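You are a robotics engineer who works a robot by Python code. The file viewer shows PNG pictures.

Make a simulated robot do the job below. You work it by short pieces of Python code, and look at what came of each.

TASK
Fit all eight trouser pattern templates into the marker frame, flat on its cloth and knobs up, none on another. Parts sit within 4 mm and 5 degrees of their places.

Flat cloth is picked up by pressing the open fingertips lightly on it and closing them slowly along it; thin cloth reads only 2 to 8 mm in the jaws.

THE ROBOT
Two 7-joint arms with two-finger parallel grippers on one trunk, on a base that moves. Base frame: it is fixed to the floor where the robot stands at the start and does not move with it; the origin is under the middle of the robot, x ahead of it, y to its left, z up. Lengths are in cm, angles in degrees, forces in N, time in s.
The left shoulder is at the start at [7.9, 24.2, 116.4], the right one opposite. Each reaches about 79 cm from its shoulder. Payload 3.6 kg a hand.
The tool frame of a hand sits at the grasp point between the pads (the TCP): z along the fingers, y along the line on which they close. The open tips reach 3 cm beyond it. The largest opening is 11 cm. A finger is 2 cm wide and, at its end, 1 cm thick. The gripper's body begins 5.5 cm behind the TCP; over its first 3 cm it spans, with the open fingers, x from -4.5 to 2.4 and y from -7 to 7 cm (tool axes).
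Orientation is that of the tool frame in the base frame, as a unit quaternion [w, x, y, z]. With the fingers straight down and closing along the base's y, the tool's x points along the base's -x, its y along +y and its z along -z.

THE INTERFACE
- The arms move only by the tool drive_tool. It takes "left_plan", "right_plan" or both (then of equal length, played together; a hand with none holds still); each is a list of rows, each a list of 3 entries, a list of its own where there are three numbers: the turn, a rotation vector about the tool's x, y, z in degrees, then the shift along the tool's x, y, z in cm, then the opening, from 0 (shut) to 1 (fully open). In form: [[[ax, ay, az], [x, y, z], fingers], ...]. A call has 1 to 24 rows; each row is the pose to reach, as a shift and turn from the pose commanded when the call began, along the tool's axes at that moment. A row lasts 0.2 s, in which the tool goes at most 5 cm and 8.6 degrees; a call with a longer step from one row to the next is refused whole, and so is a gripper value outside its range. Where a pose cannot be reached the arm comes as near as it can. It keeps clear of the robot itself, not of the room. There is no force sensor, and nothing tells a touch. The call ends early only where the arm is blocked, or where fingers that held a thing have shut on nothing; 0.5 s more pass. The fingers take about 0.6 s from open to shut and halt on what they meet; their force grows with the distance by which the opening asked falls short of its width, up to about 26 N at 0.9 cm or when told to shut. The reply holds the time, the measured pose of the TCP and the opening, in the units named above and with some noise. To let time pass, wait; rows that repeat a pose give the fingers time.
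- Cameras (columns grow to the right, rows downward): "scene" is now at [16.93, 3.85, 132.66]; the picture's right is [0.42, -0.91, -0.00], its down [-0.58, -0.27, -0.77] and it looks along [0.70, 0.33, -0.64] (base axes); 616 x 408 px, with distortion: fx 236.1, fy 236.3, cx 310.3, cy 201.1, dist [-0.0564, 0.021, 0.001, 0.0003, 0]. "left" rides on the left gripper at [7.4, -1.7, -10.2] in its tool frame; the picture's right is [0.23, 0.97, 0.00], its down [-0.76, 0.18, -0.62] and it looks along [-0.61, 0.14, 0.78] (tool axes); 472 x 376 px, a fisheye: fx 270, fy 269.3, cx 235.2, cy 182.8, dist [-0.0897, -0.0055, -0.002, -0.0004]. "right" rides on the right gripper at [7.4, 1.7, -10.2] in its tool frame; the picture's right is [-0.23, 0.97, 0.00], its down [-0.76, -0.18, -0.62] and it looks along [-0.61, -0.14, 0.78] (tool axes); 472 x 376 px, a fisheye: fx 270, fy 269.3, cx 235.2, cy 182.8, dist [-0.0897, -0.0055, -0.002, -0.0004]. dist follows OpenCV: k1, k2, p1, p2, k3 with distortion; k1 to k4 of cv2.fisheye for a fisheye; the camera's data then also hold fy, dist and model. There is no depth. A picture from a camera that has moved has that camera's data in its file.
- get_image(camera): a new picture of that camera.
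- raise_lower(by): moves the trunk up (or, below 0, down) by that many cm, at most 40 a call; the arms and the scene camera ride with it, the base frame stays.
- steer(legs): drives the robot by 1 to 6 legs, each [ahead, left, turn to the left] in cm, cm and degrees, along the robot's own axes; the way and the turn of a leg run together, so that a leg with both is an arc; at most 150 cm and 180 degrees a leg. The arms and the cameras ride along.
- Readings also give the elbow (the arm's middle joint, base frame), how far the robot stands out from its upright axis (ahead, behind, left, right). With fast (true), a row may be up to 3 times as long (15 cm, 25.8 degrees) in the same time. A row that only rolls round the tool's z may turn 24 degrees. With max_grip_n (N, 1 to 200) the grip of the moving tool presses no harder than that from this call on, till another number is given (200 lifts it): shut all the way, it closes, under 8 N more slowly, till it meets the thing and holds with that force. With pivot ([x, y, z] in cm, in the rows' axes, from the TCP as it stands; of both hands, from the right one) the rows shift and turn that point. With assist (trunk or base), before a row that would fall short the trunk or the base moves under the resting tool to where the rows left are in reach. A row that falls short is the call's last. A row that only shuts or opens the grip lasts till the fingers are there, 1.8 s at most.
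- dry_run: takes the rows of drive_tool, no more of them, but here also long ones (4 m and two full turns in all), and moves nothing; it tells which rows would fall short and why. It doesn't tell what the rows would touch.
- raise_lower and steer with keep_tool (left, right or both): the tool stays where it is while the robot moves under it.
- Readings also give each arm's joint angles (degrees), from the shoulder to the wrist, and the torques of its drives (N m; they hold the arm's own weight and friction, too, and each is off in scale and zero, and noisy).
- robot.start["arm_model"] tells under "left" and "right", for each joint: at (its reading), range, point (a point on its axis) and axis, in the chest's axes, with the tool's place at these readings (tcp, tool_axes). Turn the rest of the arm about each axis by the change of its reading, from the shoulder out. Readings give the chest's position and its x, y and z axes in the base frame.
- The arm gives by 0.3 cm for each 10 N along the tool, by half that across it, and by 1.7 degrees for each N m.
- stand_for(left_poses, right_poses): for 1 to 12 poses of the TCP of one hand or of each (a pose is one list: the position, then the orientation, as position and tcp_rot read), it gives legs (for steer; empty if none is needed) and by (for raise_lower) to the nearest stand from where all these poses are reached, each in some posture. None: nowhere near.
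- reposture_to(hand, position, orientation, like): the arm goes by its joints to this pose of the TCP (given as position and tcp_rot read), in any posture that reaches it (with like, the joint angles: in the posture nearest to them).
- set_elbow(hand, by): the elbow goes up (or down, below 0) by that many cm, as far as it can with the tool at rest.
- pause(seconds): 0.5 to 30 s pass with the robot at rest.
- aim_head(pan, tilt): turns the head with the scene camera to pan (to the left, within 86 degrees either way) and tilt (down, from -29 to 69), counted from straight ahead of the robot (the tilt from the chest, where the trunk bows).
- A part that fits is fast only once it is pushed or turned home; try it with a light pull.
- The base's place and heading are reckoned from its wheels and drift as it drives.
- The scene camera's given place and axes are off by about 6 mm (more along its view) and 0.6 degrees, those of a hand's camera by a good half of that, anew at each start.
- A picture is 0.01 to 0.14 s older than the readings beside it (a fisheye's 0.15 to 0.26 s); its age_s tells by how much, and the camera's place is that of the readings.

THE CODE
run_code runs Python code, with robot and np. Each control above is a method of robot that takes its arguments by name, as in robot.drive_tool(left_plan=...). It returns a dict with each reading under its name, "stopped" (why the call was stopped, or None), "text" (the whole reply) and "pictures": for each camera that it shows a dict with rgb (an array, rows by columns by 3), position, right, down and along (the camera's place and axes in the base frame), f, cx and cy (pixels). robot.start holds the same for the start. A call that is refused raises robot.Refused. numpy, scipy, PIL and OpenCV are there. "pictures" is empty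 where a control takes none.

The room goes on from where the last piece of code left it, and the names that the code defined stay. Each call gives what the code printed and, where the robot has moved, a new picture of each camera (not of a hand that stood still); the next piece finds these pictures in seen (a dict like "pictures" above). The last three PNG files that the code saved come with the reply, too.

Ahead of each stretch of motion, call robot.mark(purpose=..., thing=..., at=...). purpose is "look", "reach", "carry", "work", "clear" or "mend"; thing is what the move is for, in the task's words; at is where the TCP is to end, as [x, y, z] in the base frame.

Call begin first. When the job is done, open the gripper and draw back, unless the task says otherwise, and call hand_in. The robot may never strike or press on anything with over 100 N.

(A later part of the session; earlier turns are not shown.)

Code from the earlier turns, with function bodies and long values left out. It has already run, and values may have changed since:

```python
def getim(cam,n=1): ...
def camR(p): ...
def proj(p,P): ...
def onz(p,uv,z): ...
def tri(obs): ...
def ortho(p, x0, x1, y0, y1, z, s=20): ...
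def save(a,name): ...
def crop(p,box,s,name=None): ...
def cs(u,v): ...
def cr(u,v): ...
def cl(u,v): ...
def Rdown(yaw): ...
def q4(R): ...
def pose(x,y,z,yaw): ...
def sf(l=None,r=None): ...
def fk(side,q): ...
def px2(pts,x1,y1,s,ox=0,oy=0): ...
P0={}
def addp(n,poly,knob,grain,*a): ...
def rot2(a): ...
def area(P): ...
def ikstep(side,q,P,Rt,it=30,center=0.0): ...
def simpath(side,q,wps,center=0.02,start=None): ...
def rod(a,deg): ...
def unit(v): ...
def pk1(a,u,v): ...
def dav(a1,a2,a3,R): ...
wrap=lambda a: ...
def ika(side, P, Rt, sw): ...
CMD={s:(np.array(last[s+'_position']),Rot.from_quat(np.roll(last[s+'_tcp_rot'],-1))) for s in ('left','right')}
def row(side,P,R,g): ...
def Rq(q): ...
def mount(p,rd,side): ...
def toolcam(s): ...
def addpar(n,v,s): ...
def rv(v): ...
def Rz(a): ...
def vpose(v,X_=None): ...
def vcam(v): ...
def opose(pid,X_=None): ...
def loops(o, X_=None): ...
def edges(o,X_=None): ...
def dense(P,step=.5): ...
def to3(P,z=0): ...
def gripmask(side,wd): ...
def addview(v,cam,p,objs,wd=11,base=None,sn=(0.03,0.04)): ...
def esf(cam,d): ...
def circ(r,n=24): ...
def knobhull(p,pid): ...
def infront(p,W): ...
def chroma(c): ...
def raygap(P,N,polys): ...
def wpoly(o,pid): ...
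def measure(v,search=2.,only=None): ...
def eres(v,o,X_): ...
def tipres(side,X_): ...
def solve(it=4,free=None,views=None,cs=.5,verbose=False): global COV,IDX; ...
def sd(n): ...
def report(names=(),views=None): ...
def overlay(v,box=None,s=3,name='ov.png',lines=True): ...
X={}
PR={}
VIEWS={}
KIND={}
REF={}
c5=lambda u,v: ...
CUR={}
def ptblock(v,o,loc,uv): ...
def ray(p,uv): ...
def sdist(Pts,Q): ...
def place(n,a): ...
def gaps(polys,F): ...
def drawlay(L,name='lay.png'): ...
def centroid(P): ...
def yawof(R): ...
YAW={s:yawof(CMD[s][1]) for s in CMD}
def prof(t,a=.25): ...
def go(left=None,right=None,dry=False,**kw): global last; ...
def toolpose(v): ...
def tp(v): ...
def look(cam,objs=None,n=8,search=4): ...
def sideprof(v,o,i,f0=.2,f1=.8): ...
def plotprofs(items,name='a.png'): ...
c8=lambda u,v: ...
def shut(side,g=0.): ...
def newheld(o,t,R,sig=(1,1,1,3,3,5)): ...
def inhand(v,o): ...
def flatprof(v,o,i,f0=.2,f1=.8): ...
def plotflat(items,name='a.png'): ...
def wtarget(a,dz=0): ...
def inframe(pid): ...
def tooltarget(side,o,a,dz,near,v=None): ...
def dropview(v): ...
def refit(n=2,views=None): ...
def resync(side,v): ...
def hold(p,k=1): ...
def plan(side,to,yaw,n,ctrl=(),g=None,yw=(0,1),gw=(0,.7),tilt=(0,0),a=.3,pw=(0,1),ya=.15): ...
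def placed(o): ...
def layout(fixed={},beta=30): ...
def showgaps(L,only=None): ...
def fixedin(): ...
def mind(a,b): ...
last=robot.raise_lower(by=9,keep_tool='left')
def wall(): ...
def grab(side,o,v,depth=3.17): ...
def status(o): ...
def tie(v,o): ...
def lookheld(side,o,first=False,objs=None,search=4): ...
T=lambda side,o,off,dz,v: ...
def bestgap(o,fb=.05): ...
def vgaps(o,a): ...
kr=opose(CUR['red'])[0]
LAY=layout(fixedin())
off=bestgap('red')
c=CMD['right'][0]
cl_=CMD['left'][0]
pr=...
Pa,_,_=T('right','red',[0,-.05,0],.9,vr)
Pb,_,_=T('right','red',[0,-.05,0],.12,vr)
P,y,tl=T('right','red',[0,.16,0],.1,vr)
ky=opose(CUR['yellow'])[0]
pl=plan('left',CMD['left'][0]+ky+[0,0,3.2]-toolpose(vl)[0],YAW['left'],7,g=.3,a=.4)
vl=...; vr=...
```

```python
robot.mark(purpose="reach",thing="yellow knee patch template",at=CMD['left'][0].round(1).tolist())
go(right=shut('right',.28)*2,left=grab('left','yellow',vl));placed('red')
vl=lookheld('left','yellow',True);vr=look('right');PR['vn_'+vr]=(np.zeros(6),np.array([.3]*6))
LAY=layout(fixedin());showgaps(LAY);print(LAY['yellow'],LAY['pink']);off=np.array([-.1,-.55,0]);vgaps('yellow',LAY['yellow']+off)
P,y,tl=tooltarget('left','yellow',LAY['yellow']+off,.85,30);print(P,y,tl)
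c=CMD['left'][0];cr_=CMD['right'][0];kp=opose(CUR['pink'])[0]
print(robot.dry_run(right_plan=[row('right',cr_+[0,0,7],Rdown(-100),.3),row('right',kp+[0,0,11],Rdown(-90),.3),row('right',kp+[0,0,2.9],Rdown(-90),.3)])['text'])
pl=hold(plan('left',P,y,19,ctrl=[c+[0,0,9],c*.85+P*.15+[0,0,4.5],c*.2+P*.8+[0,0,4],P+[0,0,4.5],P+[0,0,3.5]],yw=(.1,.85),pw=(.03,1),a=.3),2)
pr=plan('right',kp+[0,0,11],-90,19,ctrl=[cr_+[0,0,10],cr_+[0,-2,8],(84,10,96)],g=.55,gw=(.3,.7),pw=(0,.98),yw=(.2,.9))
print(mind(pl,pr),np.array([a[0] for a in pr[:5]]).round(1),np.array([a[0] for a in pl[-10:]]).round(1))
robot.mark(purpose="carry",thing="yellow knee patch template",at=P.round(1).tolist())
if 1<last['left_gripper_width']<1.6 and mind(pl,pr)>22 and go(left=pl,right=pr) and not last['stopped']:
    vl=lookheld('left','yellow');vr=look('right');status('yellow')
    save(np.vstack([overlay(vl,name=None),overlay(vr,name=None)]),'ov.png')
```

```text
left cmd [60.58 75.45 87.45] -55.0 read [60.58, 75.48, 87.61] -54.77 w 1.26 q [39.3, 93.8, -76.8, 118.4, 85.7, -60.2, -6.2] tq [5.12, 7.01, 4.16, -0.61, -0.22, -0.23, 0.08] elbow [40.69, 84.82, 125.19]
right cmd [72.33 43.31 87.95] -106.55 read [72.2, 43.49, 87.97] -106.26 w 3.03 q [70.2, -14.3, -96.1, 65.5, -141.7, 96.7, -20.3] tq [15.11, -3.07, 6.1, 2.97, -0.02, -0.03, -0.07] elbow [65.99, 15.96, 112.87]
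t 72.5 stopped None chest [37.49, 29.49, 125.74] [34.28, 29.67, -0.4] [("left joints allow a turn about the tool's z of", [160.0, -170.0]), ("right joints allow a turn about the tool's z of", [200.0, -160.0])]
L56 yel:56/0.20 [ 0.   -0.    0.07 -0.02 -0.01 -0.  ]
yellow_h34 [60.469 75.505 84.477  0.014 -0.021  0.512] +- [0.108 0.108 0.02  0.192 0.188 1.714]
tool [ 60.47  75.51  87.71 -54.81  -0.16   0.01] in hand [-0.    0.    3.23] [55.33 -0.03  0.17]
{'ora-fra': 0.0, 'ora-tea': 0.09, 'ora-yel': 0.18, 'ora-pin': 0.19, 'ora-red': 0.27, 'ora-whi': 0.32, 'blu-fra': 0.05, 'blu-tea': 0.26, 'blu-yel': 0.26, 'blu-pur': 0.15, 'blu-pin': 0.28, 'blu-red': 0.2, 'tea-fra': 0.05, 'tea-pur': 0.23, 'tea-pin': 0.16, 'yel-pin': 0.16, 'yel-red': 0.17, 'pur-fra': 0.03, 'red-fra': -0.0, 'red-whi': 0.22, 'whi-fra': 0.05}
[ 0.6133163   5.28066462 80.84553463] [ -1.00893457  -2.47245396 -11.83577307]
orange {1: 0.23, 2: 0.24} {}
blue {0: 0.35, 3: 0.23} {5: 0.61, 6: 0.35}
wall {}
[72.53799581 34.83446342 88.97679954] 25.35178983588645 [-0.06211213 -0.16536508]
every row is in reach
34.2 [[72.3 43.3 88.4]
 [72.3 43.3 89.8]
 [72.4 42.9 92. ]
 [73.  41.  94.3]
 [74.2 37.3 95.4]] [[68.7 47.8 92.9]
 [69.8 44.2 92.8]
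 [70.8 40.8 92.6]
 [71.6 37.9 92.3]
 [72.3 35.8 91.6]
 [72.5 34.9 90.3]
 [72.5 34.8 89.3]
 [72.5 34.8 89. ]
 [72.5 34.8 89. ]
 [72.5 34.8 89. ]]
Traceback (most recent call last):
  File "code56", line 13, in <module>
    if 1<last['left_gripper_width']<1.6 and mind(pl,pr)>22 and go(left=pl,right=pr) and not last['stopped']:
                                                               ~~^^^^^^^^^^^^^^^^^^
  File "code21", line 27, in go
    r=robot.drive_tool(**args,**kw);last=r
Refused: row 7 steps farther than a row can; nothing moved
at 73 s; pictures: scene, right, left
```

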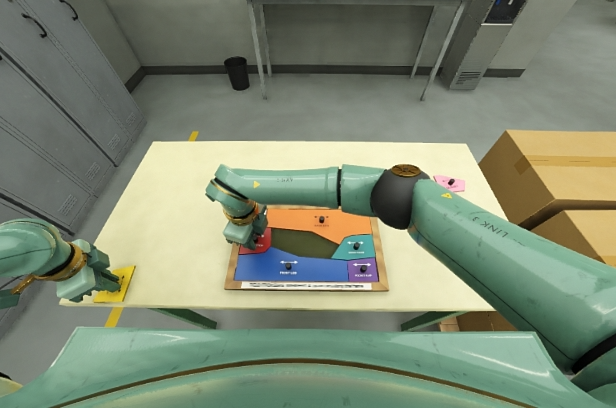

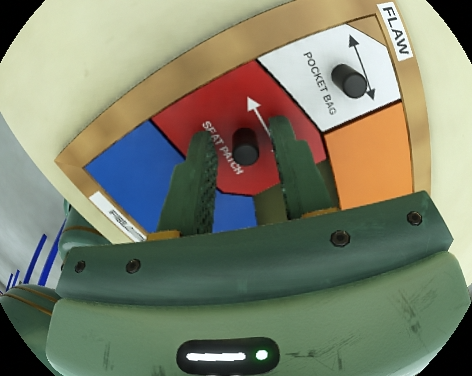

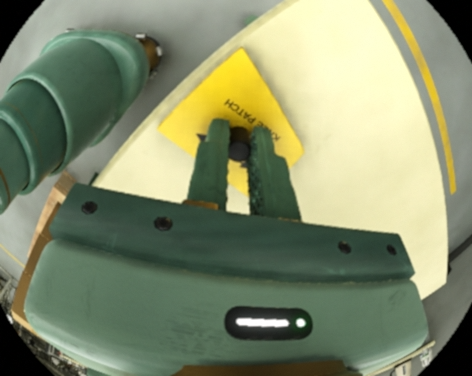

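```python
pr=plan('right',kp+[0,0,11],-90,20,ctrl=[cr_+[0,0,10],cr_+[0,-2,8],(84,10,96)],g=.55,gw=(.3,.7),yw=(.2,.9),a=.27)
print(mind(pl,pr),np.linalg.norm(np.diff([a[0] for a in pr],axis=0),axis=1).max())
if go(left=pl,right=pr) and not last['stopped']:
    vl=lookheld('left','yellow');vr=look('right');status('yellow')
    save(np.vstack([overlay(vl,name=None),overlay(vr,name=None)]),'ov.png')
```

```text
34.2 4.500288954514037
left cmd [72.54 34.83 88.98] 25.35 read [72.4, 34.84, 88.86] 25.41 w 1.26 q [60.5, 22.1, -82.2, 103.3, 93.7, -111.4, 140.3] tq [16.71, -0.74, 5.73, 1.85, 0.01, -0.06, 0.08] elbow [64.41, 62.49, 108.66]
right cmd [ 92.11 -14.05  95.48] -90.0 read [92.24, -13.94, 95.57] -90.0 w 6.07 q [86.0, 42.4, -95.9, 47.8, -113.9, 91.2, -111.9] tq [18.96, 2.9, 5.06, 0.71, -0.09, -0.02, -0.01] elbow [64.02, -13.74, 121.51]
t 77.0 stopped None chest [37.53, 29.48, 125.74] [34.28, 29.67, -0.4] [("left joints allow a turn about the tool's z of", [310.0, -30.0]), ("right joints allow a turn about the tool's z of", [300.0, -60.0])]
L58 ora:98/0.20 blu:111/0.24 tea:16/0.82 yel:56/0.19 red:54/0.24 fra:175/0.09 [ 0.03 -0.01  0.01  0.04  0.06  0.  ]
yellow_h35 [72.528 34.949 85.674 -0.038  0.29  80.691] +- [0.024 0.023 0.04  0.321 0.397 1.619]
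tool [72.53 34.94 88.93 25.49 -0.    0.04] in hand [-0.01  0.    3.26] [55.2   0.07  0.24]
yellow at [ 0.49  4.85 80.87] off [-0.12 -0.43  0.02] height 0.77
{'ora-yel': 0.27, 'blu-yel': 0.19, 'red-yel': 0.58}
at 77 s; pictures: scene, right, left, ov.png
```

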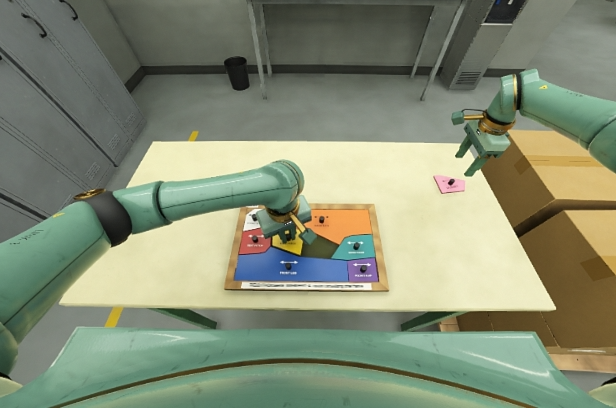

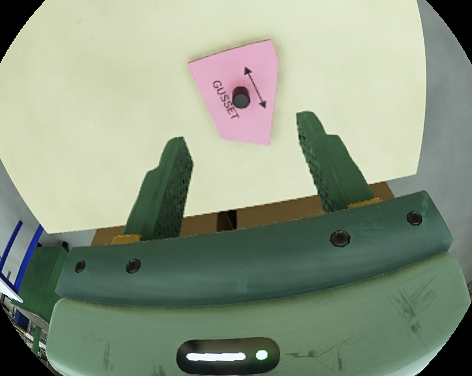

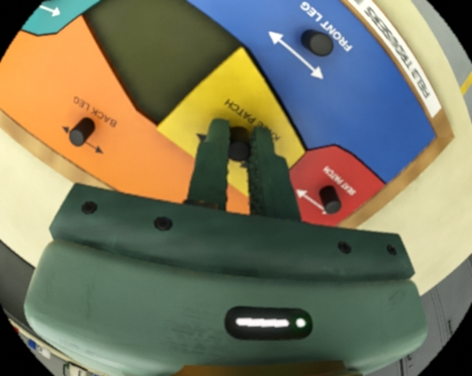

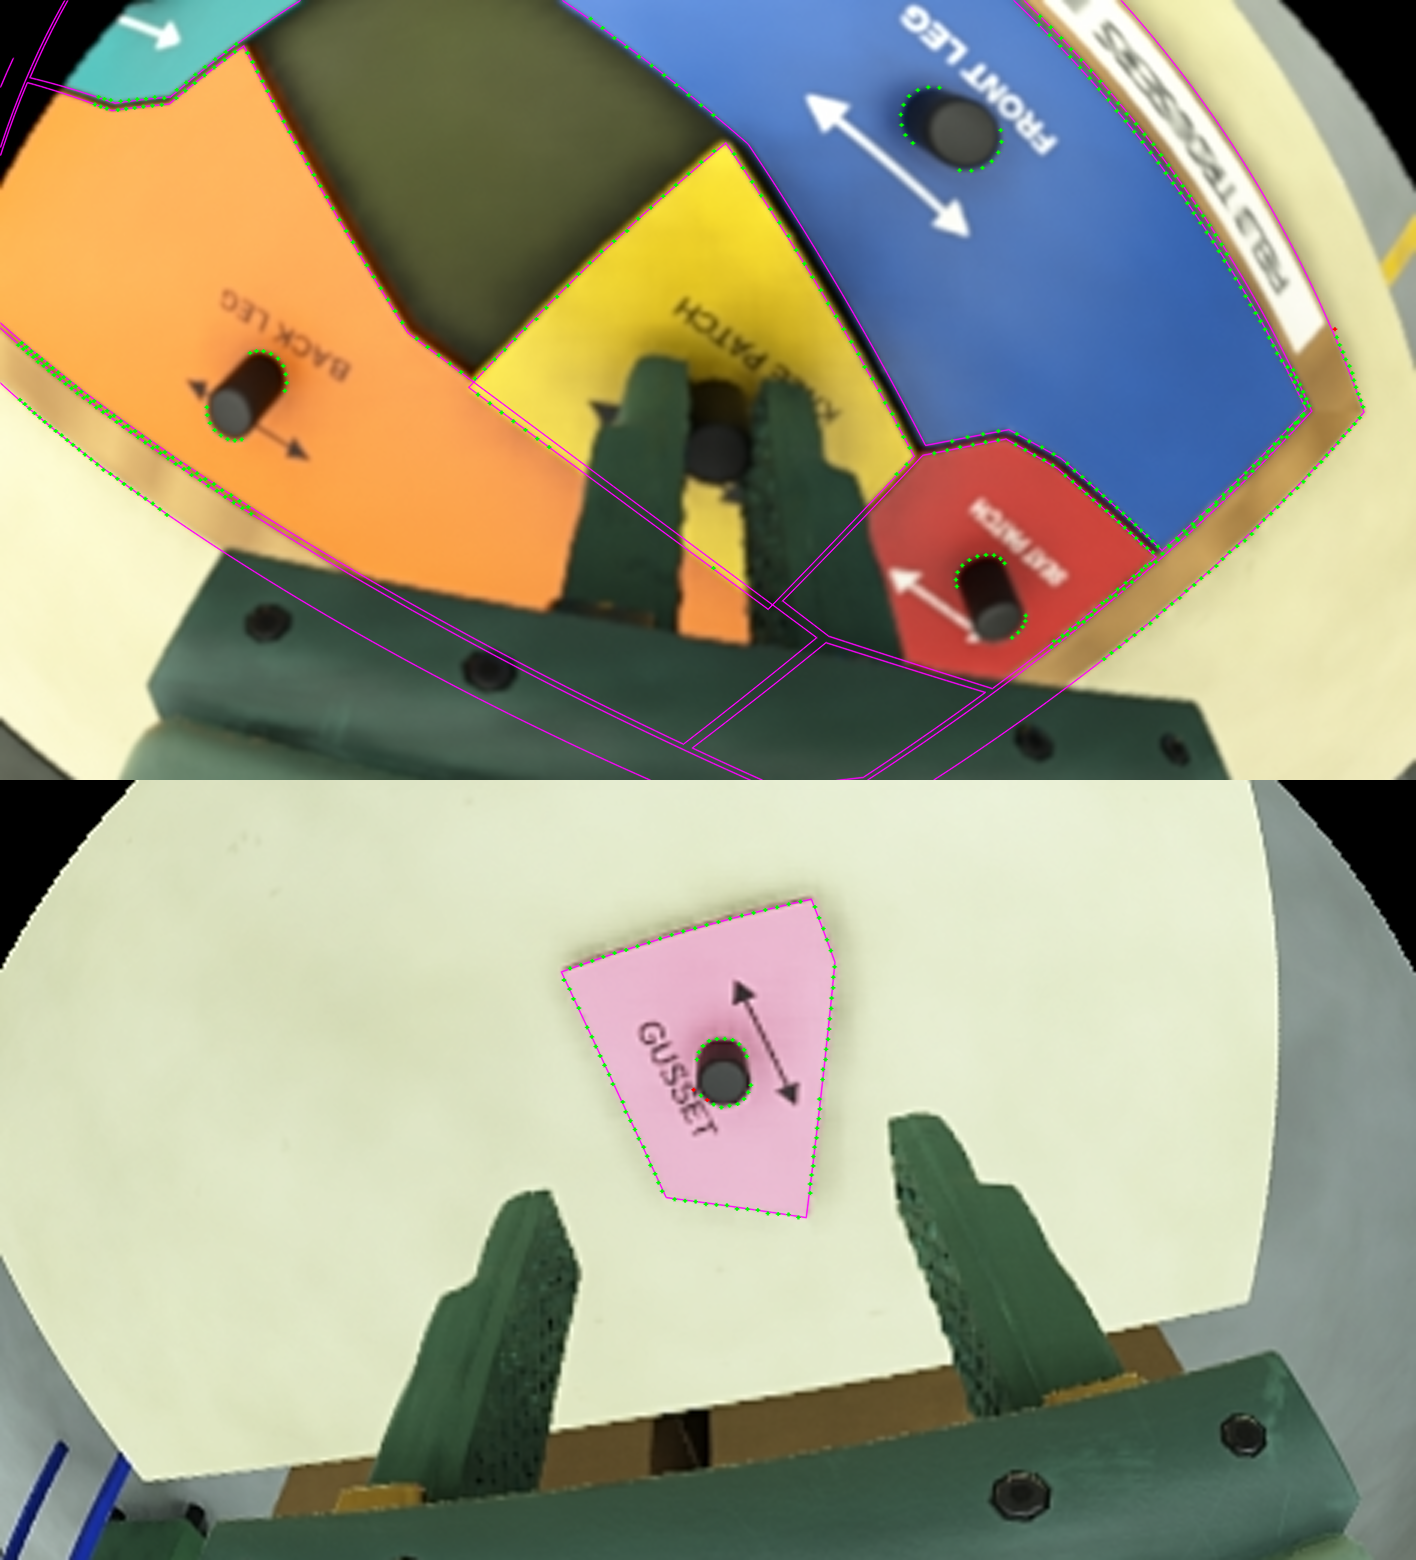

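```python
Pb,_,_=T('left','yellow',[-.07,-.4,0],.05,vl);P,y,tl=T('left','yellow',[.03,.14,0],.08,vl);print(P,y,tl)
kp=opose(CUR['pink'])[0]
pr=plan('right',CMD['right'][0]+kp+[0,0,3.2]-toolpose(vr)[0],YAW['right'],7,g=.3,a=.4)
robot.mark(purpose="carry",thing="yellow knee patch template",at=P.round(1).tolist())
if go(left=hold(plan('left',P,y,6,ctrl=[Pb],a=.4,tilt=tl*.3),2),right=hold(pr,2)):
    vl=lookheld('left','yellow');status('yellow');vr=look('right');print(inhand(vr,'pink')[0]);crop(VIEWS[vl]['p'],(0,0,472,260),3,'l.png')
```

```text
[72.67472943 35.40244585 88.28263309] 25.32753742220231 [ 0.0377968  -0.29086941]
left cmd [72.67 35.4  88.28] 25.33 read [72.77, 35.5, 88.2] 25.41 w 1.26 q [59.6, 22.9, -82.0, 102.7, 92.4, -110.2, 138.5] tq [15.9, -1.19, 5.77, 1.71, 0.0, -0.02, 0.07] elbow [64.09, 62.9, 108.5]
right cmd [ 92.1 -14.2  87.5] -90.0 read [92.11, -14.04, 87.57] -90.0 w 3.25 q [76.4, 33.9, -93.2, 31.2, -109.9, 82.4, -116.8] tq [18.15, 3.37, 3.23, 0.56, -0.07, -0.11, 0.01] elbow [65.16, -9.92, 116.67]
t 78.9 stopped None chest [37.5, 29.5, 125.75] [34.28, 29.67, -0.4] [("left joints allow a turn about the tool's z of", [310.0, -30.0]), ("right joints allow a turn about the tool's z of", [290.0, -50.0])]
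L60 ora:98/0.12 blu:125/0.23 tea:10/0.33 yel:56/0.14 red:53/0.23 fra:163/0.07 [-0.01 -0.11  0.05  0.01  0.   -0.  ]
yellow_h36 [72.692 35.536 84.968  0.051  0.304 80.673] +- [0.024 0.022 0.039 0.315 0.391 1.541]
tool [72.68 35.53 88.23 25.43 -0.03 -0.01] in hand [-0.02  0.01  3.26] [55.24 -0.03  0.33]
yellow at [ 0.65  5.43 80.85] off [0.04 0.15 0.01] height 0.07
{'ora-yel': 0.16, 'blu-yel': 0.24, 'red-yel': 0.0}
[-0.09504598  0.03869288  3.1843681 ]
at 79 s; pictures: scene, right, left, l.png
```

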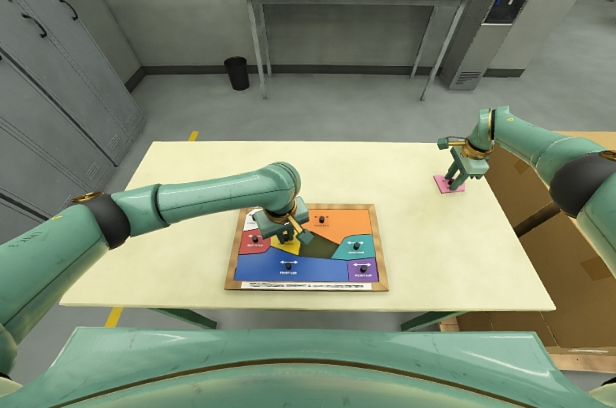

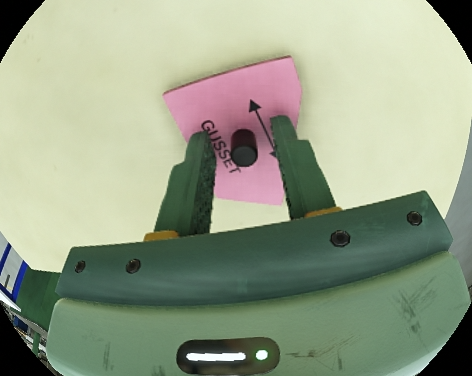

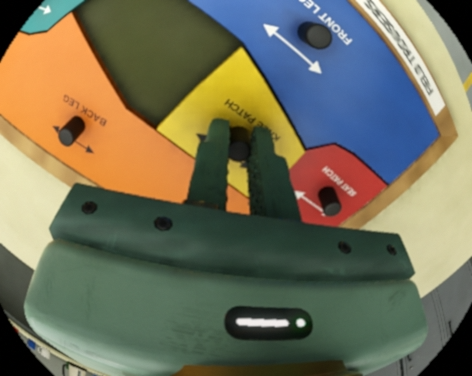

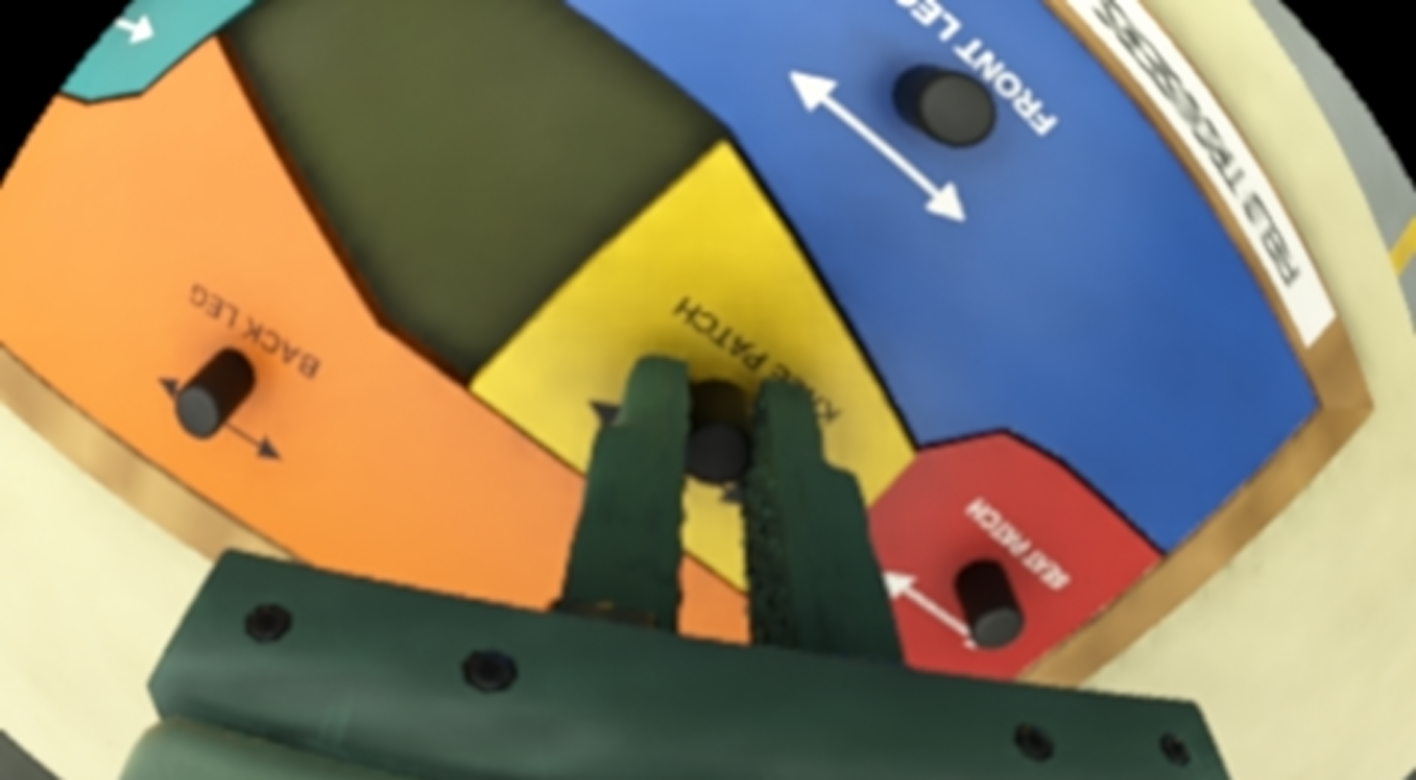

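```python
robot.mark(purpose="reach",thing="pink gusset template",at=CMD['right'][0].round(1).tolist())
go(left=shut('left',.28),right=shut('right'));placed('yellow')
vr=lookheld('right','pink',True);vl=look('left');PR['vn_'+vl]=(np.zeros(6),np.array([.3]*6))
LAY=layout(fixedin());showgaps(LAY);off=bestgap('pink');print(LAY['pink'],off);vgaps('pink',LAY['pink']+off)
P,y,tl=tooltarget('right','pink',LAY['pink']+off,.75,-100);print(P,y,tl)
c=CMD['right'][0];cl_=CMD['left'][0]
pr=hold(plan('right',P,y,19,ctrl=[c+[0,0,9],c*.85+P*.15+[0,0,4.5],c*.2+P*.8+[0,0,4.5],P+[0,0,5],P+[0,0,3.5]],yw=(.1,.85),pw=(.03,1),a=.3),2)
pl=plan('left',(72,68,103),0,15,ctrl=[cl_+[0,0,9],cl_+[0,2,9]],g=1,gw=(.35,.9),yw=(.25,.9))
print(mind(pl,pr),np.array([a[0] for a in pl[:6]]).round(1),np.array([a[0] for a in pr[-10:]]).round(1))
robot.mark(purpose="carry",thing="pink gusset template",at=P.round(1).tolist())
if 1<last['right_gripper_width']<1.6 and mind(pl,pr)>22 and go(left=pl,right=pr) and not last['stopped']:
    vr=lookheld('right','pink');status('pink');overlay(vr)
```

```text
left cmd [72.67 35.4  88.28] 25.33 read [72.74, 35.5, 88.21] 25.41 w 3.07 q [59.6, 22.9, -82.0, 102.8, 92.4, -110.3, 138.6] tq [16.46, -0.49, 5.57, 1.9, 0.03, -0.05, 0.09] elbow [64.09, 62.9, 108.5]
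right cmd [ 92.1 -14.2  87.5] -90.0 read [92.1, -14.04, 87.6] -90.0 w 1.25 q [76.4, 34.3, -93.2, 32.0, -110.0, 82.3, -116.4] tq [17.1, 2.96, 2.98, 0.11, -0.05, 0.17, -0.04] elbow [65.29, -10.05, 116.59]
t 79.6 stopped None chest [37.52, 29.5, 125.74] [34.28, 29.67, -0.4] [("left joints allow a turn about the tool's z of", [310.0, -30.0]), ("right joints allow a turn about the tool's z of", [290.0, -50.0])]
R62 pin:47/0.15 [ 0.    0.    0.03 -0.01 -0.01  0.  ]
pink_h38 [ 92.055 -14.2    84.481   0.011   0.012  -0.157] +- [0.108 0.107 0.02  0.173 0.198 1.62 ]
tool [ 92.06 -14.12  87.68 -89.94   0.1   -0.03] in hand [-0.08 -0.01  3.2 ] [89.78  0.04 -0.09]
{'ora-fra': -0.01, 'ora-tea': 0.17, 'ora-yel': 0.21, 'ora-pin': 0.26, 'ora-red': 0.25, 'ora-whi': 0.32, 'blu-fra': 0.05, 'blu-tea': 0.26, 'blu-yel': 0.24, 'blu-pur': 0.15, 'blu-pin': 0.27, 'blu-red': 0.23, 'tea-fra': 0.04, 'tea-pur': 0.23, 'tea-pin': 0.25, 'yel-pin': 0.26, 'yel-red': 0.03, 'pur-fra': 0.04, 'red-fra': 0.02, 'red-whi': 0.22, 'whi-fra': 0.04}
{'ora-pin': 0.26, 'blu-pin': 0.27, 'tea-pin': 0.25, 'yel-pin': 0.26}
[ -1.01490617  -2.4023585  -11.80519162] [ 0.00032423  0.00164971 -0.00974567]
orange {0: 0.27, 1: 0.26, 2: 0.31} {5: 0.33, 6: 0.3}
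blue {3: 0.28, 4: 0.27} {6: 0.31}
teal {2: 0.26, 3: 0.28} {2: 0.25}
yellow {0: 0.26, 4: 0.28} {2: 0.26, 3: 0.28}
wall {}
[71.02148957 27.78273027 88.84469171] -101.77969778574999 [ 0.08127082 -0.05555438]
40.2 [[72.7 35.4 88.7]
 [72.7 35.4 89.9]
 [72.7 35.7 92. ]
 [72.7 36.9 94.6]
 [72.6 39.8 96.7]
 [72.5 43.3 97.9]] [[77.7 14.4 93.1]
 [75.9 18.1 93. ]
 [74.1 21.6 92.8]
 [72.6 24.5 92.4]
 [71.5 26.7 91.7]
 [71.1 27.7 90.3]
 [71.  27.8 89.2]
 [71.  27.8 88.8]
 [71.  27.8 88.8]
 [71.  27.8 88.8]]
left cmd [ 72.  68. 103.] 0.0 read [72.02, 68.01, 103.04] 0.11 w 11.01 q [62.8, 78.8, -61.2, 119.0, 118.5, -109.8, 74.3] tq [11.41, 3.97, 6.34, -0.32, -0.02, -0.05, 0.07] elbow [47.62, 83.6, 122.18]
right cmd [71.02 27.78 88.84] -101.78 read [71.06, 27.88, 88.84] -101.77 w 1.25 q [71.8, 15.8, -96.8, 101.2, -145.3, 98.7, -20.0] tq [15.74, -0.88, 7.14, 3.13, 0.04, 0.09, -0.07] elbow [67.48, -0.72, 113.23]
t 84.2 stopped None chest [37.58, 29.48, 125.91] [34.28, 29.67, -0.4] [("left joints allow a turn about the tool's z of", [250.0, -100.0]), ("right joints allow a turn about the tool's z of", [200.0, -170.0])]
R64 ora:47/0.16 blu:69/0.17 yel:35/0.18 pin:50/0.11 fra:82/0.11 [-0.06 -0.   -0.03 -0.07 -0.2  -0.09]
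pink_h39 [ 70.977  27.785  85.715   0.123  -0.144 -12.098] +- [0.023 0.027 0.038 0.267 0.368 1.538]
tool [  70.97   27.88   88.9  -101.87   -0.09   -0.21] in hand [-0.09  0.02  3.19] [89.77  0.1   0.19]
pink at [ -1.04  -2.32 -11.91] off [-0.02  0.08 -0.11] height 0.82
{'ora-pin': 0.28, 'blu-pin': 0.24, 'tea-pin': 0.31, 'yel-pin': 0.19}
at 84 s; pictures: scene, right, left, ov.png
```

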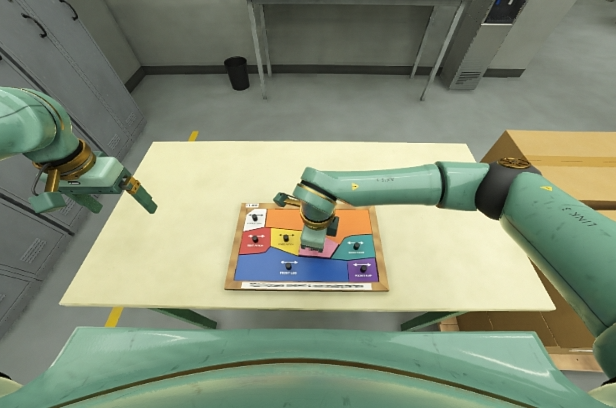

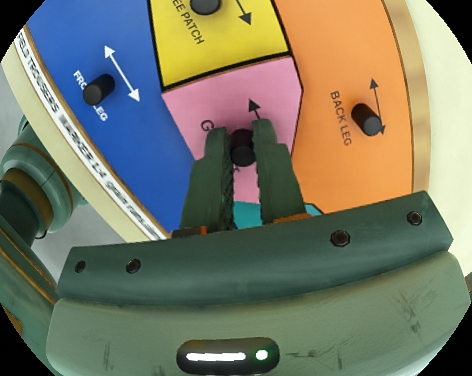

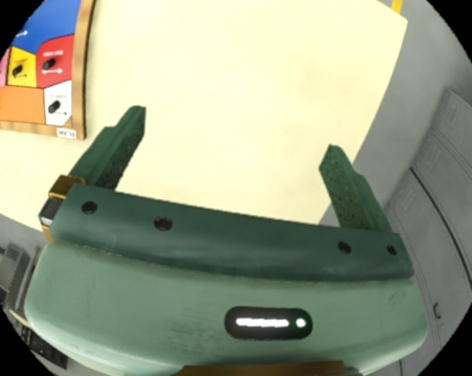

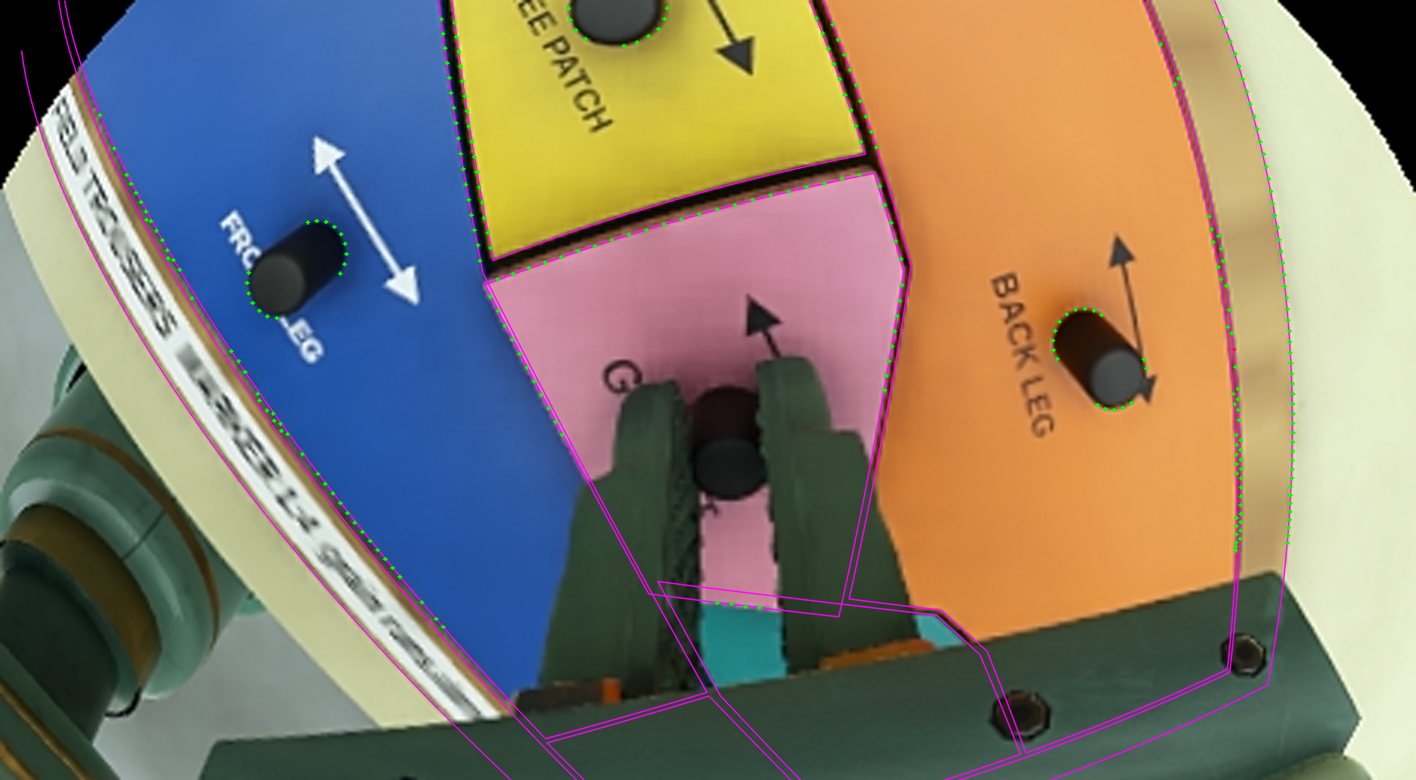

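```python
P,y,tl=T('right','pink',[0,-.07,0],.05,vr)
robot.mark(purpose="carry",thing="pink gusset template",at=P.round(1).tolist())
if go(right=hold(plan('right',P,y,4,ctrl=[P+[0,0,.5]],a=.4),2)):
    vr=lookheld('right','pink');status('pink');crop(VIEWS[vr]['p'],(0,0,472,260),3,'r.png')
```

```text
right cmd [71.05 27.64 88.08] -101.67 read [71.05, 27.96, 88.22] -101.77 w 1.25 q [71.1, 15.7, -97.1, 100.4, -145.6, 97.9, -20.0] tq [15.54, -0.34, 6.67, 3.45, -0.02, 0.05, -0.03] elbow [67.45, -0.65, 112.6]
t 85.5 stopped None chest [37.57, 29.48, 125.91] [34.28, 29.67, -0.4] [("right joints allow a turn about the tool's z of", [200.0, -170.0])]
R65 ora:61/0.19 blu:79/0.17 yel:58/0.20 pin:50/0.10 fra:74/0.09 [ 0.02  0.08 -0.04 -0.02 -0.06 -0.05]
pink_h40 [ 71.061  27.77   85.066   0.119  -0.189 -12.031] +- [0.023 0.026 0.037 0.263 0.365 1.471]
tool [  71.04   27.86   88.25 -101.82   -0.07   -0.22] in hand [-0.08  0.02  3.18] [89.79  0.07  0.18]
pink at [ -0.95  -2.34 -11.85] off [ 0.06  0.07 -0.04] height 0.17
{'ora-pin': 0.2, 'blu-pin': 0.33, 'tea-pin': 0.34, 'yel-pin': 0.2}
at 86 s; pictures: scene, right, r.png
```

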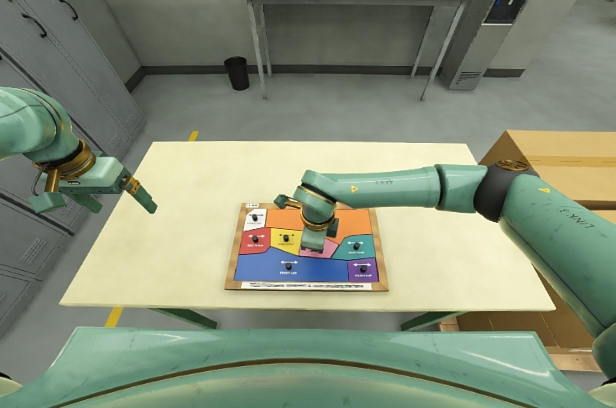

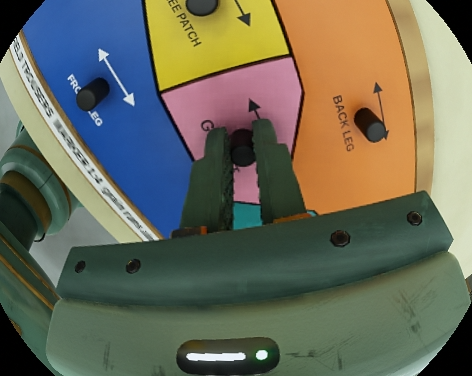

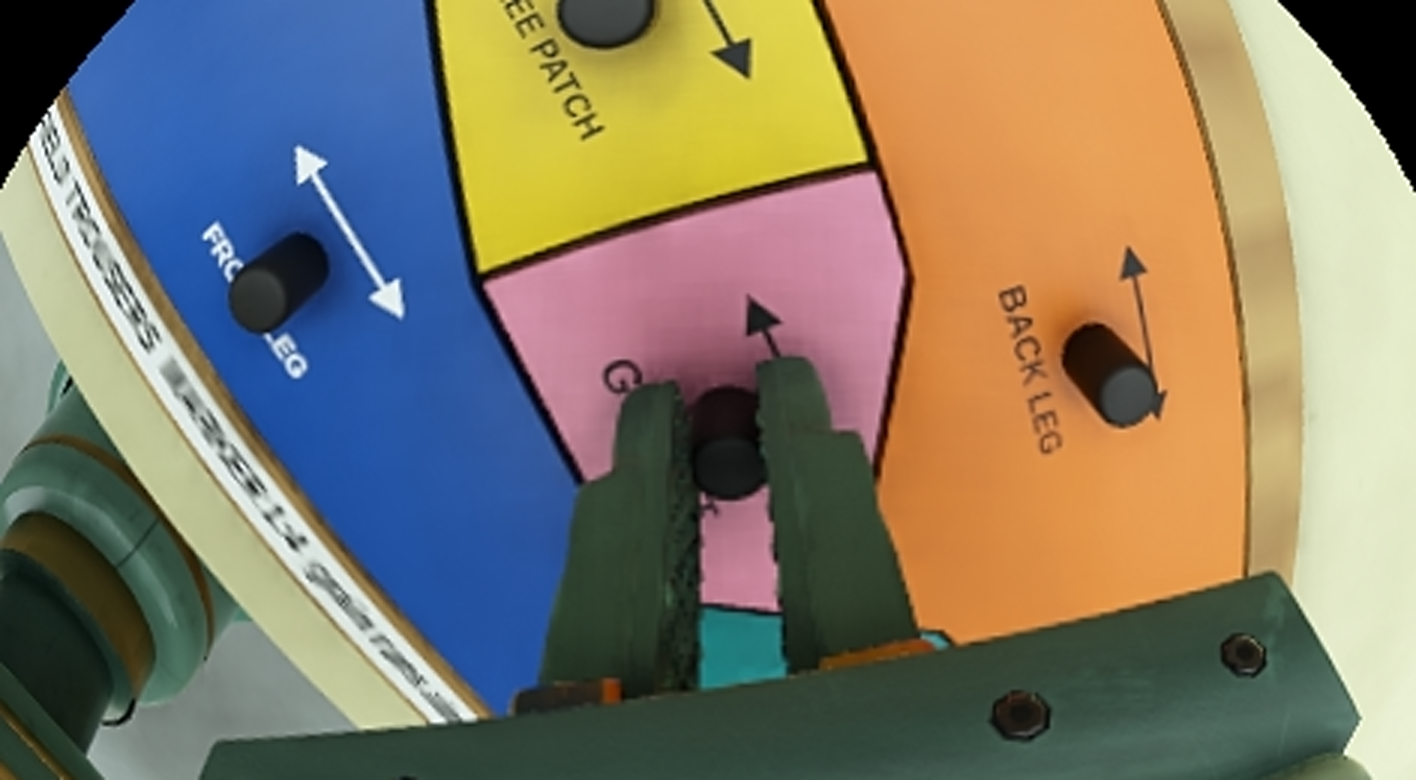

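```python
p1=plan('right',CMD['right'][0]+[-.04,-.06,-.2],YAW['right'],1);p1=p1+[(p1[0][0],p1[0][1],.28,p1[0][3])]
robot.mark(purpose="clear",thing="pink gusset template",at=[72,-8,103])
go(right=p1);placed('pink');vr=look('right');report([],[vr])
c=CMD['right'][0]
go(right=plan('right',(72,-8,103),-80,15,ctrl=[c+[0,0,9],c+[0,-2,9]],g=1,gw=(.35,.9),yw=(.25,.9)))
before=fixedin()
for o in P0: placed(o)
vs=look('scene',search=2);vl=look('left',search=2);report([],[vs,vl])
fin=fixedin();NOM=layout();showgaps(NOM);showgaps(fin)
for o in fin: print(o,'from even layout: %.1f mm %.1f deg'%(10*np.linalg.norm((fin[o]-NOM[o])[:2]),(fin[o]-NOM[o])[2]),'| close-up estimate %.1f mm'%(10*np.linalg.norm((before[o]-NOM[o])[:2])))
save(ortho(vcam(vs),58,86,9,51,84.9,36),'final.png')
```

```text
right cmd [71.01 27.58 87.88] -101.67 read [71.05, 27.71, 88.02] -101.77 w 3.06 q [70.9, 15.8, -97.2, 100.4, -145.7, 97.6, -20.0] tq [14.86, -0.06, 6.33, 3.69, -0.01, 0.03, -0.05] elbow [67.3, -0.51, 112.48]
t 86.2 stopped None chest [37.57, 29.48, 125.91] [34.28, 29.67, -0.4] [("right joints allow a turn about the tool's z of", [200.0, -170.0])]
R66 ora:62/0.15 blu:68/0.13 tea:14/0.25 yel:55/0.18 pin:73/0.19 fra:70/0.10 [ 0.05 -0.03 -0.03 -0.01 -0.14 -0.07]
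right cmd [ 72.  -8. 103.] -80.0 read [72.08, -8.04, 102.89] -80.02 w 10.96 q [93.7, 78.4, -95.2, 119.2, -124.9, 101.2, -90.4] tq [10.65, 1.35, 6.78, 0.86, -0.13, 0.12, -0.07] elbow [48.46, -24.56, 125.17]
t 89.6 stopped None chest [37.61, 29.58, 125.66] [34.28, 29.67, -0.4] [("right joints allow a turn about the tool's z of", [260.0, -80.0])]
S67 ora:75/0.21 tea:10/0.15 yel:31/0.15 pur:46/0.15 pin:55/0.08 red:34/0.20 whi:41/0.14 fra:226/0.12 [-0.01 -0.    0.   -0.01 -0.01 -0.  ]
L68 ora:53/0.15 blu:38/0.07 yel:57/0.12 pin:5/0.17 red:86/0.34 whi:68/0.24 fra:150/0.13 [ 0.04  0.02  0.09 -0.01  0.04 -0.01]
{'ora-fra': 0.08, 'ora-tea': 0.17, 'ora-yel': 0.18, 'ora-pin': 0.21, 'ora-red': 0.24, 'ora-whi': 0.19, 'blu-fra': 0.09, 'blu-tea': 0.19, 'blu-yel': 0.23, 'blu-pur': 0.22, 'blu-pin': 0.22, 'blu-red': 0.19, 'tea-fra': 0.11, 'tea-pur': 0.16, 'tea-pin': 0.17, 'yel-pin': 0.18, 'yel-red': 0.18, 'pur-fra': 0.09, 'red-fra': 0.1, 'red-whi': 0.19, 'whi-fra': 0.12}
{'ora-fra': -0.0, 'ora-tea': 0.11, 'ora-yel': 0.24, 'ora-pin': 0.26, 'ora-red': 0.27, 'ora-whi': 0.32, 'blu-fra': -0.14, 'blu-tea': 0.5, 'blu-yel': 0.31, 'blu-pur': 0.08, 'blu-pin': 0.4, 'blu-red': 0.29, 'tea-fra': 0.06, 'tea-pur': 0.27, 'tea-pin': 0.27, 'yel-pin': 0.23, 'yel-red': 0.06, 'pur-fra': 0.04, 'red-fra': 0.06, 'red-whi': 0.23, 'whi-fra': 0.02}
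orange from even layout: 1.1 mm -0.0 deg | close-up estimate 1.0 mm
blue from even layout: 1.2 mm -0.5 deg | close-up estimate 0.9 mm
teal from even layout: 1.2 mm 0.2 deg | close-up estimate 1.0 mm
yellow from even layout: 1.7 mm 0.0 deg | close-up estimate 1.8 mm
purple from even layout: 1.5 mm 0.4 deg | close-up estimate 1.5 mm
pink from even layout: 1.2 mm 0.2 deg | close-up estimate 1.1 mm
red from even layout: 0.8 mm -0.1 deg | close-up estimate 0.9 mm
white from even layout: 1.3 mm 0.1 deg | close-up estimate 1.1 mm
at 90 s; pictures: scene, right, final.png
```

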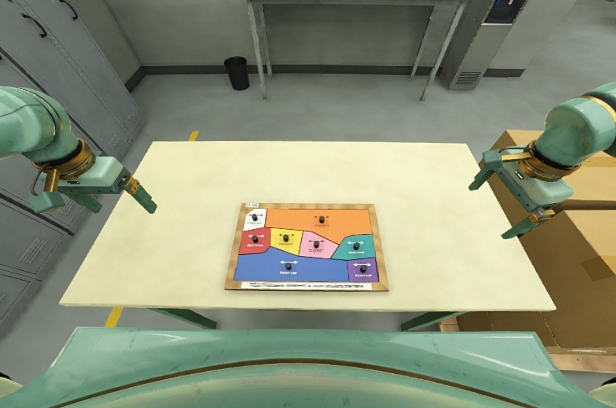

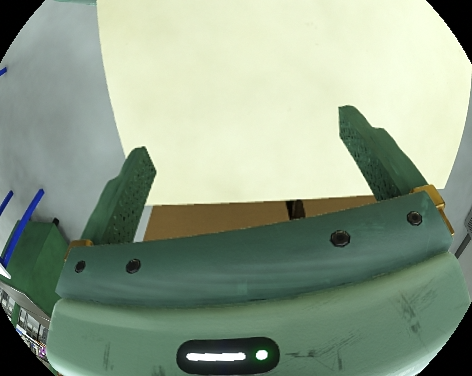

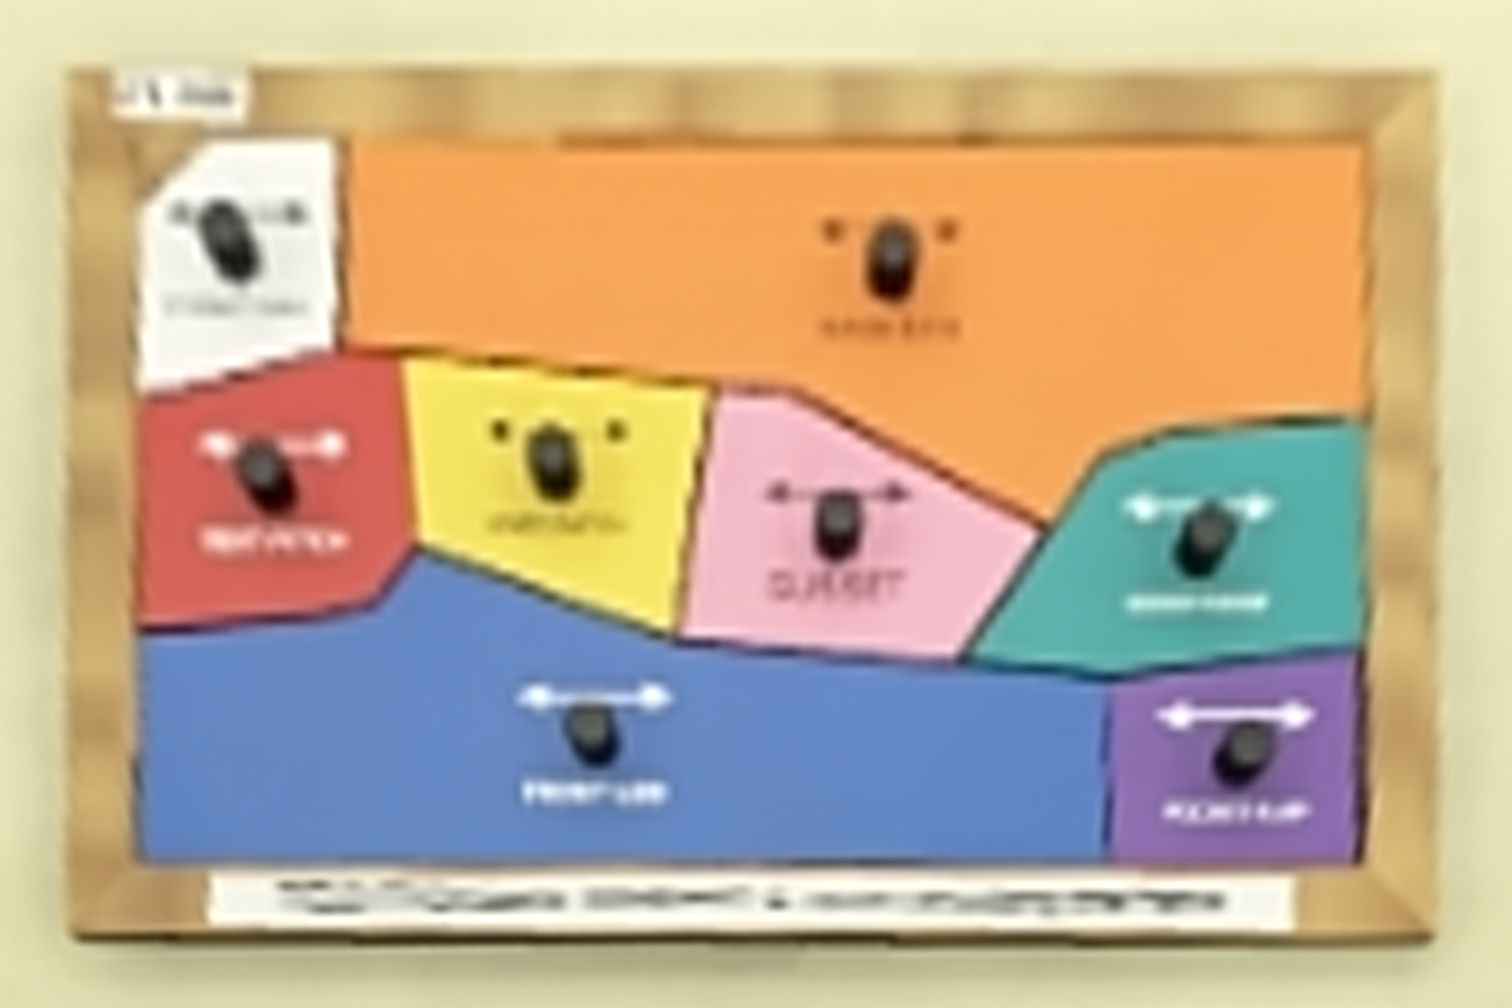

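```python
REF['scene','blue']=(98,132,198);REF['scene','teal']=(88,175,168)
for k in range(2): measure(vs,1.5);solve(3)
fin=fixedin();showgaps(fin);print({o:(round(10*float(np.linalg.norm((fin[o]-NOM[o])[:2])),1),round(float((fin[o]-NOM[o])[2]),1)) for o in fin})
old=VIEWS['R66']['objs']
for o in P0:
    pid=old[o];t,R=opose(pid);addpar(pid,[*t,0,0,X[pid][2]],[1,1,.5,4,4,3]);KIND[pid]='held'
    for v in(vs,vl): VIEWS[v]['objs'][o]=pid
solve(4);zf=X['Z'][0]+X['Z'][2]
for o in P0: a=X[old[o]];print(o,'top below rail %.2f'%(zf-a[2]),'tilt',a[3:5].round(2),'+-',sd(old[o])[2:5].round(2))
```

```text
{'ora-fra': -0.01, 'ora-tea': 0.16, 'ora-yel': 0.24, 'ora-pin': 0.25, 'ora-red': 0.28, 'ora-whi': 0.31, 'blu-fra': 0.04, 'blu-tea': 0.32, 'blu-yel': 0.27, 'blu-pur': 0.12, 'blu-pin': 0.3, 'blu-red': 0.27, 'tea-fra': 0.03, 'tea-pur': 0.2, 'tea-pin': 0.28, 'yel-pin': 0.24, 'yel-red': 0.06, 'pur-fra': 0.04, 'red-fra': 0.06, 'red-whi': 0.23, 'whi-fra': 0.02}
{'orange': (1.0, -0.1), 'blue': (0.6, 0.0), 'teal': (1.2, -0.2), 'yellow': (1.7, 0.0), 'purple': (1.5, 0.5), 'pink': (1.1, 0.2), 'red': (0.9, -0.1), 'white': (1.3, 0.1)}
orange top below rail 0.10 tilt [-0.08 -0.04] +- [0.02 0.03 0.07]
blue top below rail 0.11 tilt [-0.03 -0.06] +- [0.02 0.03 0.07]
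teal top below rail 0.04 tilt [-0.31 -0.67] +- [0.04 0.4  0.41]
yellow top below rail 0.15 tilt [0.34 0.43] +- [0.02 0.24 0.19]
purple top below rail 0.13 tilt [-0.01 -0.43] +- [0.02 0.15 0.2 ]
pink top below rail 0.09 tilt [ 0.03 -0.35] +- [0.03 0.24 0.41]
red top below rail 0.14 tilt [0.26 0.49] +- [0.02 0.13 0.22]
white top below rail 0.14 tilt [-0.1 -0.5] +- [0.03 0.25 0.3 ]
at 90 s; pictures: none, as the robot has not moved
```

Request:
hand_in()

```text
Handed in.
```

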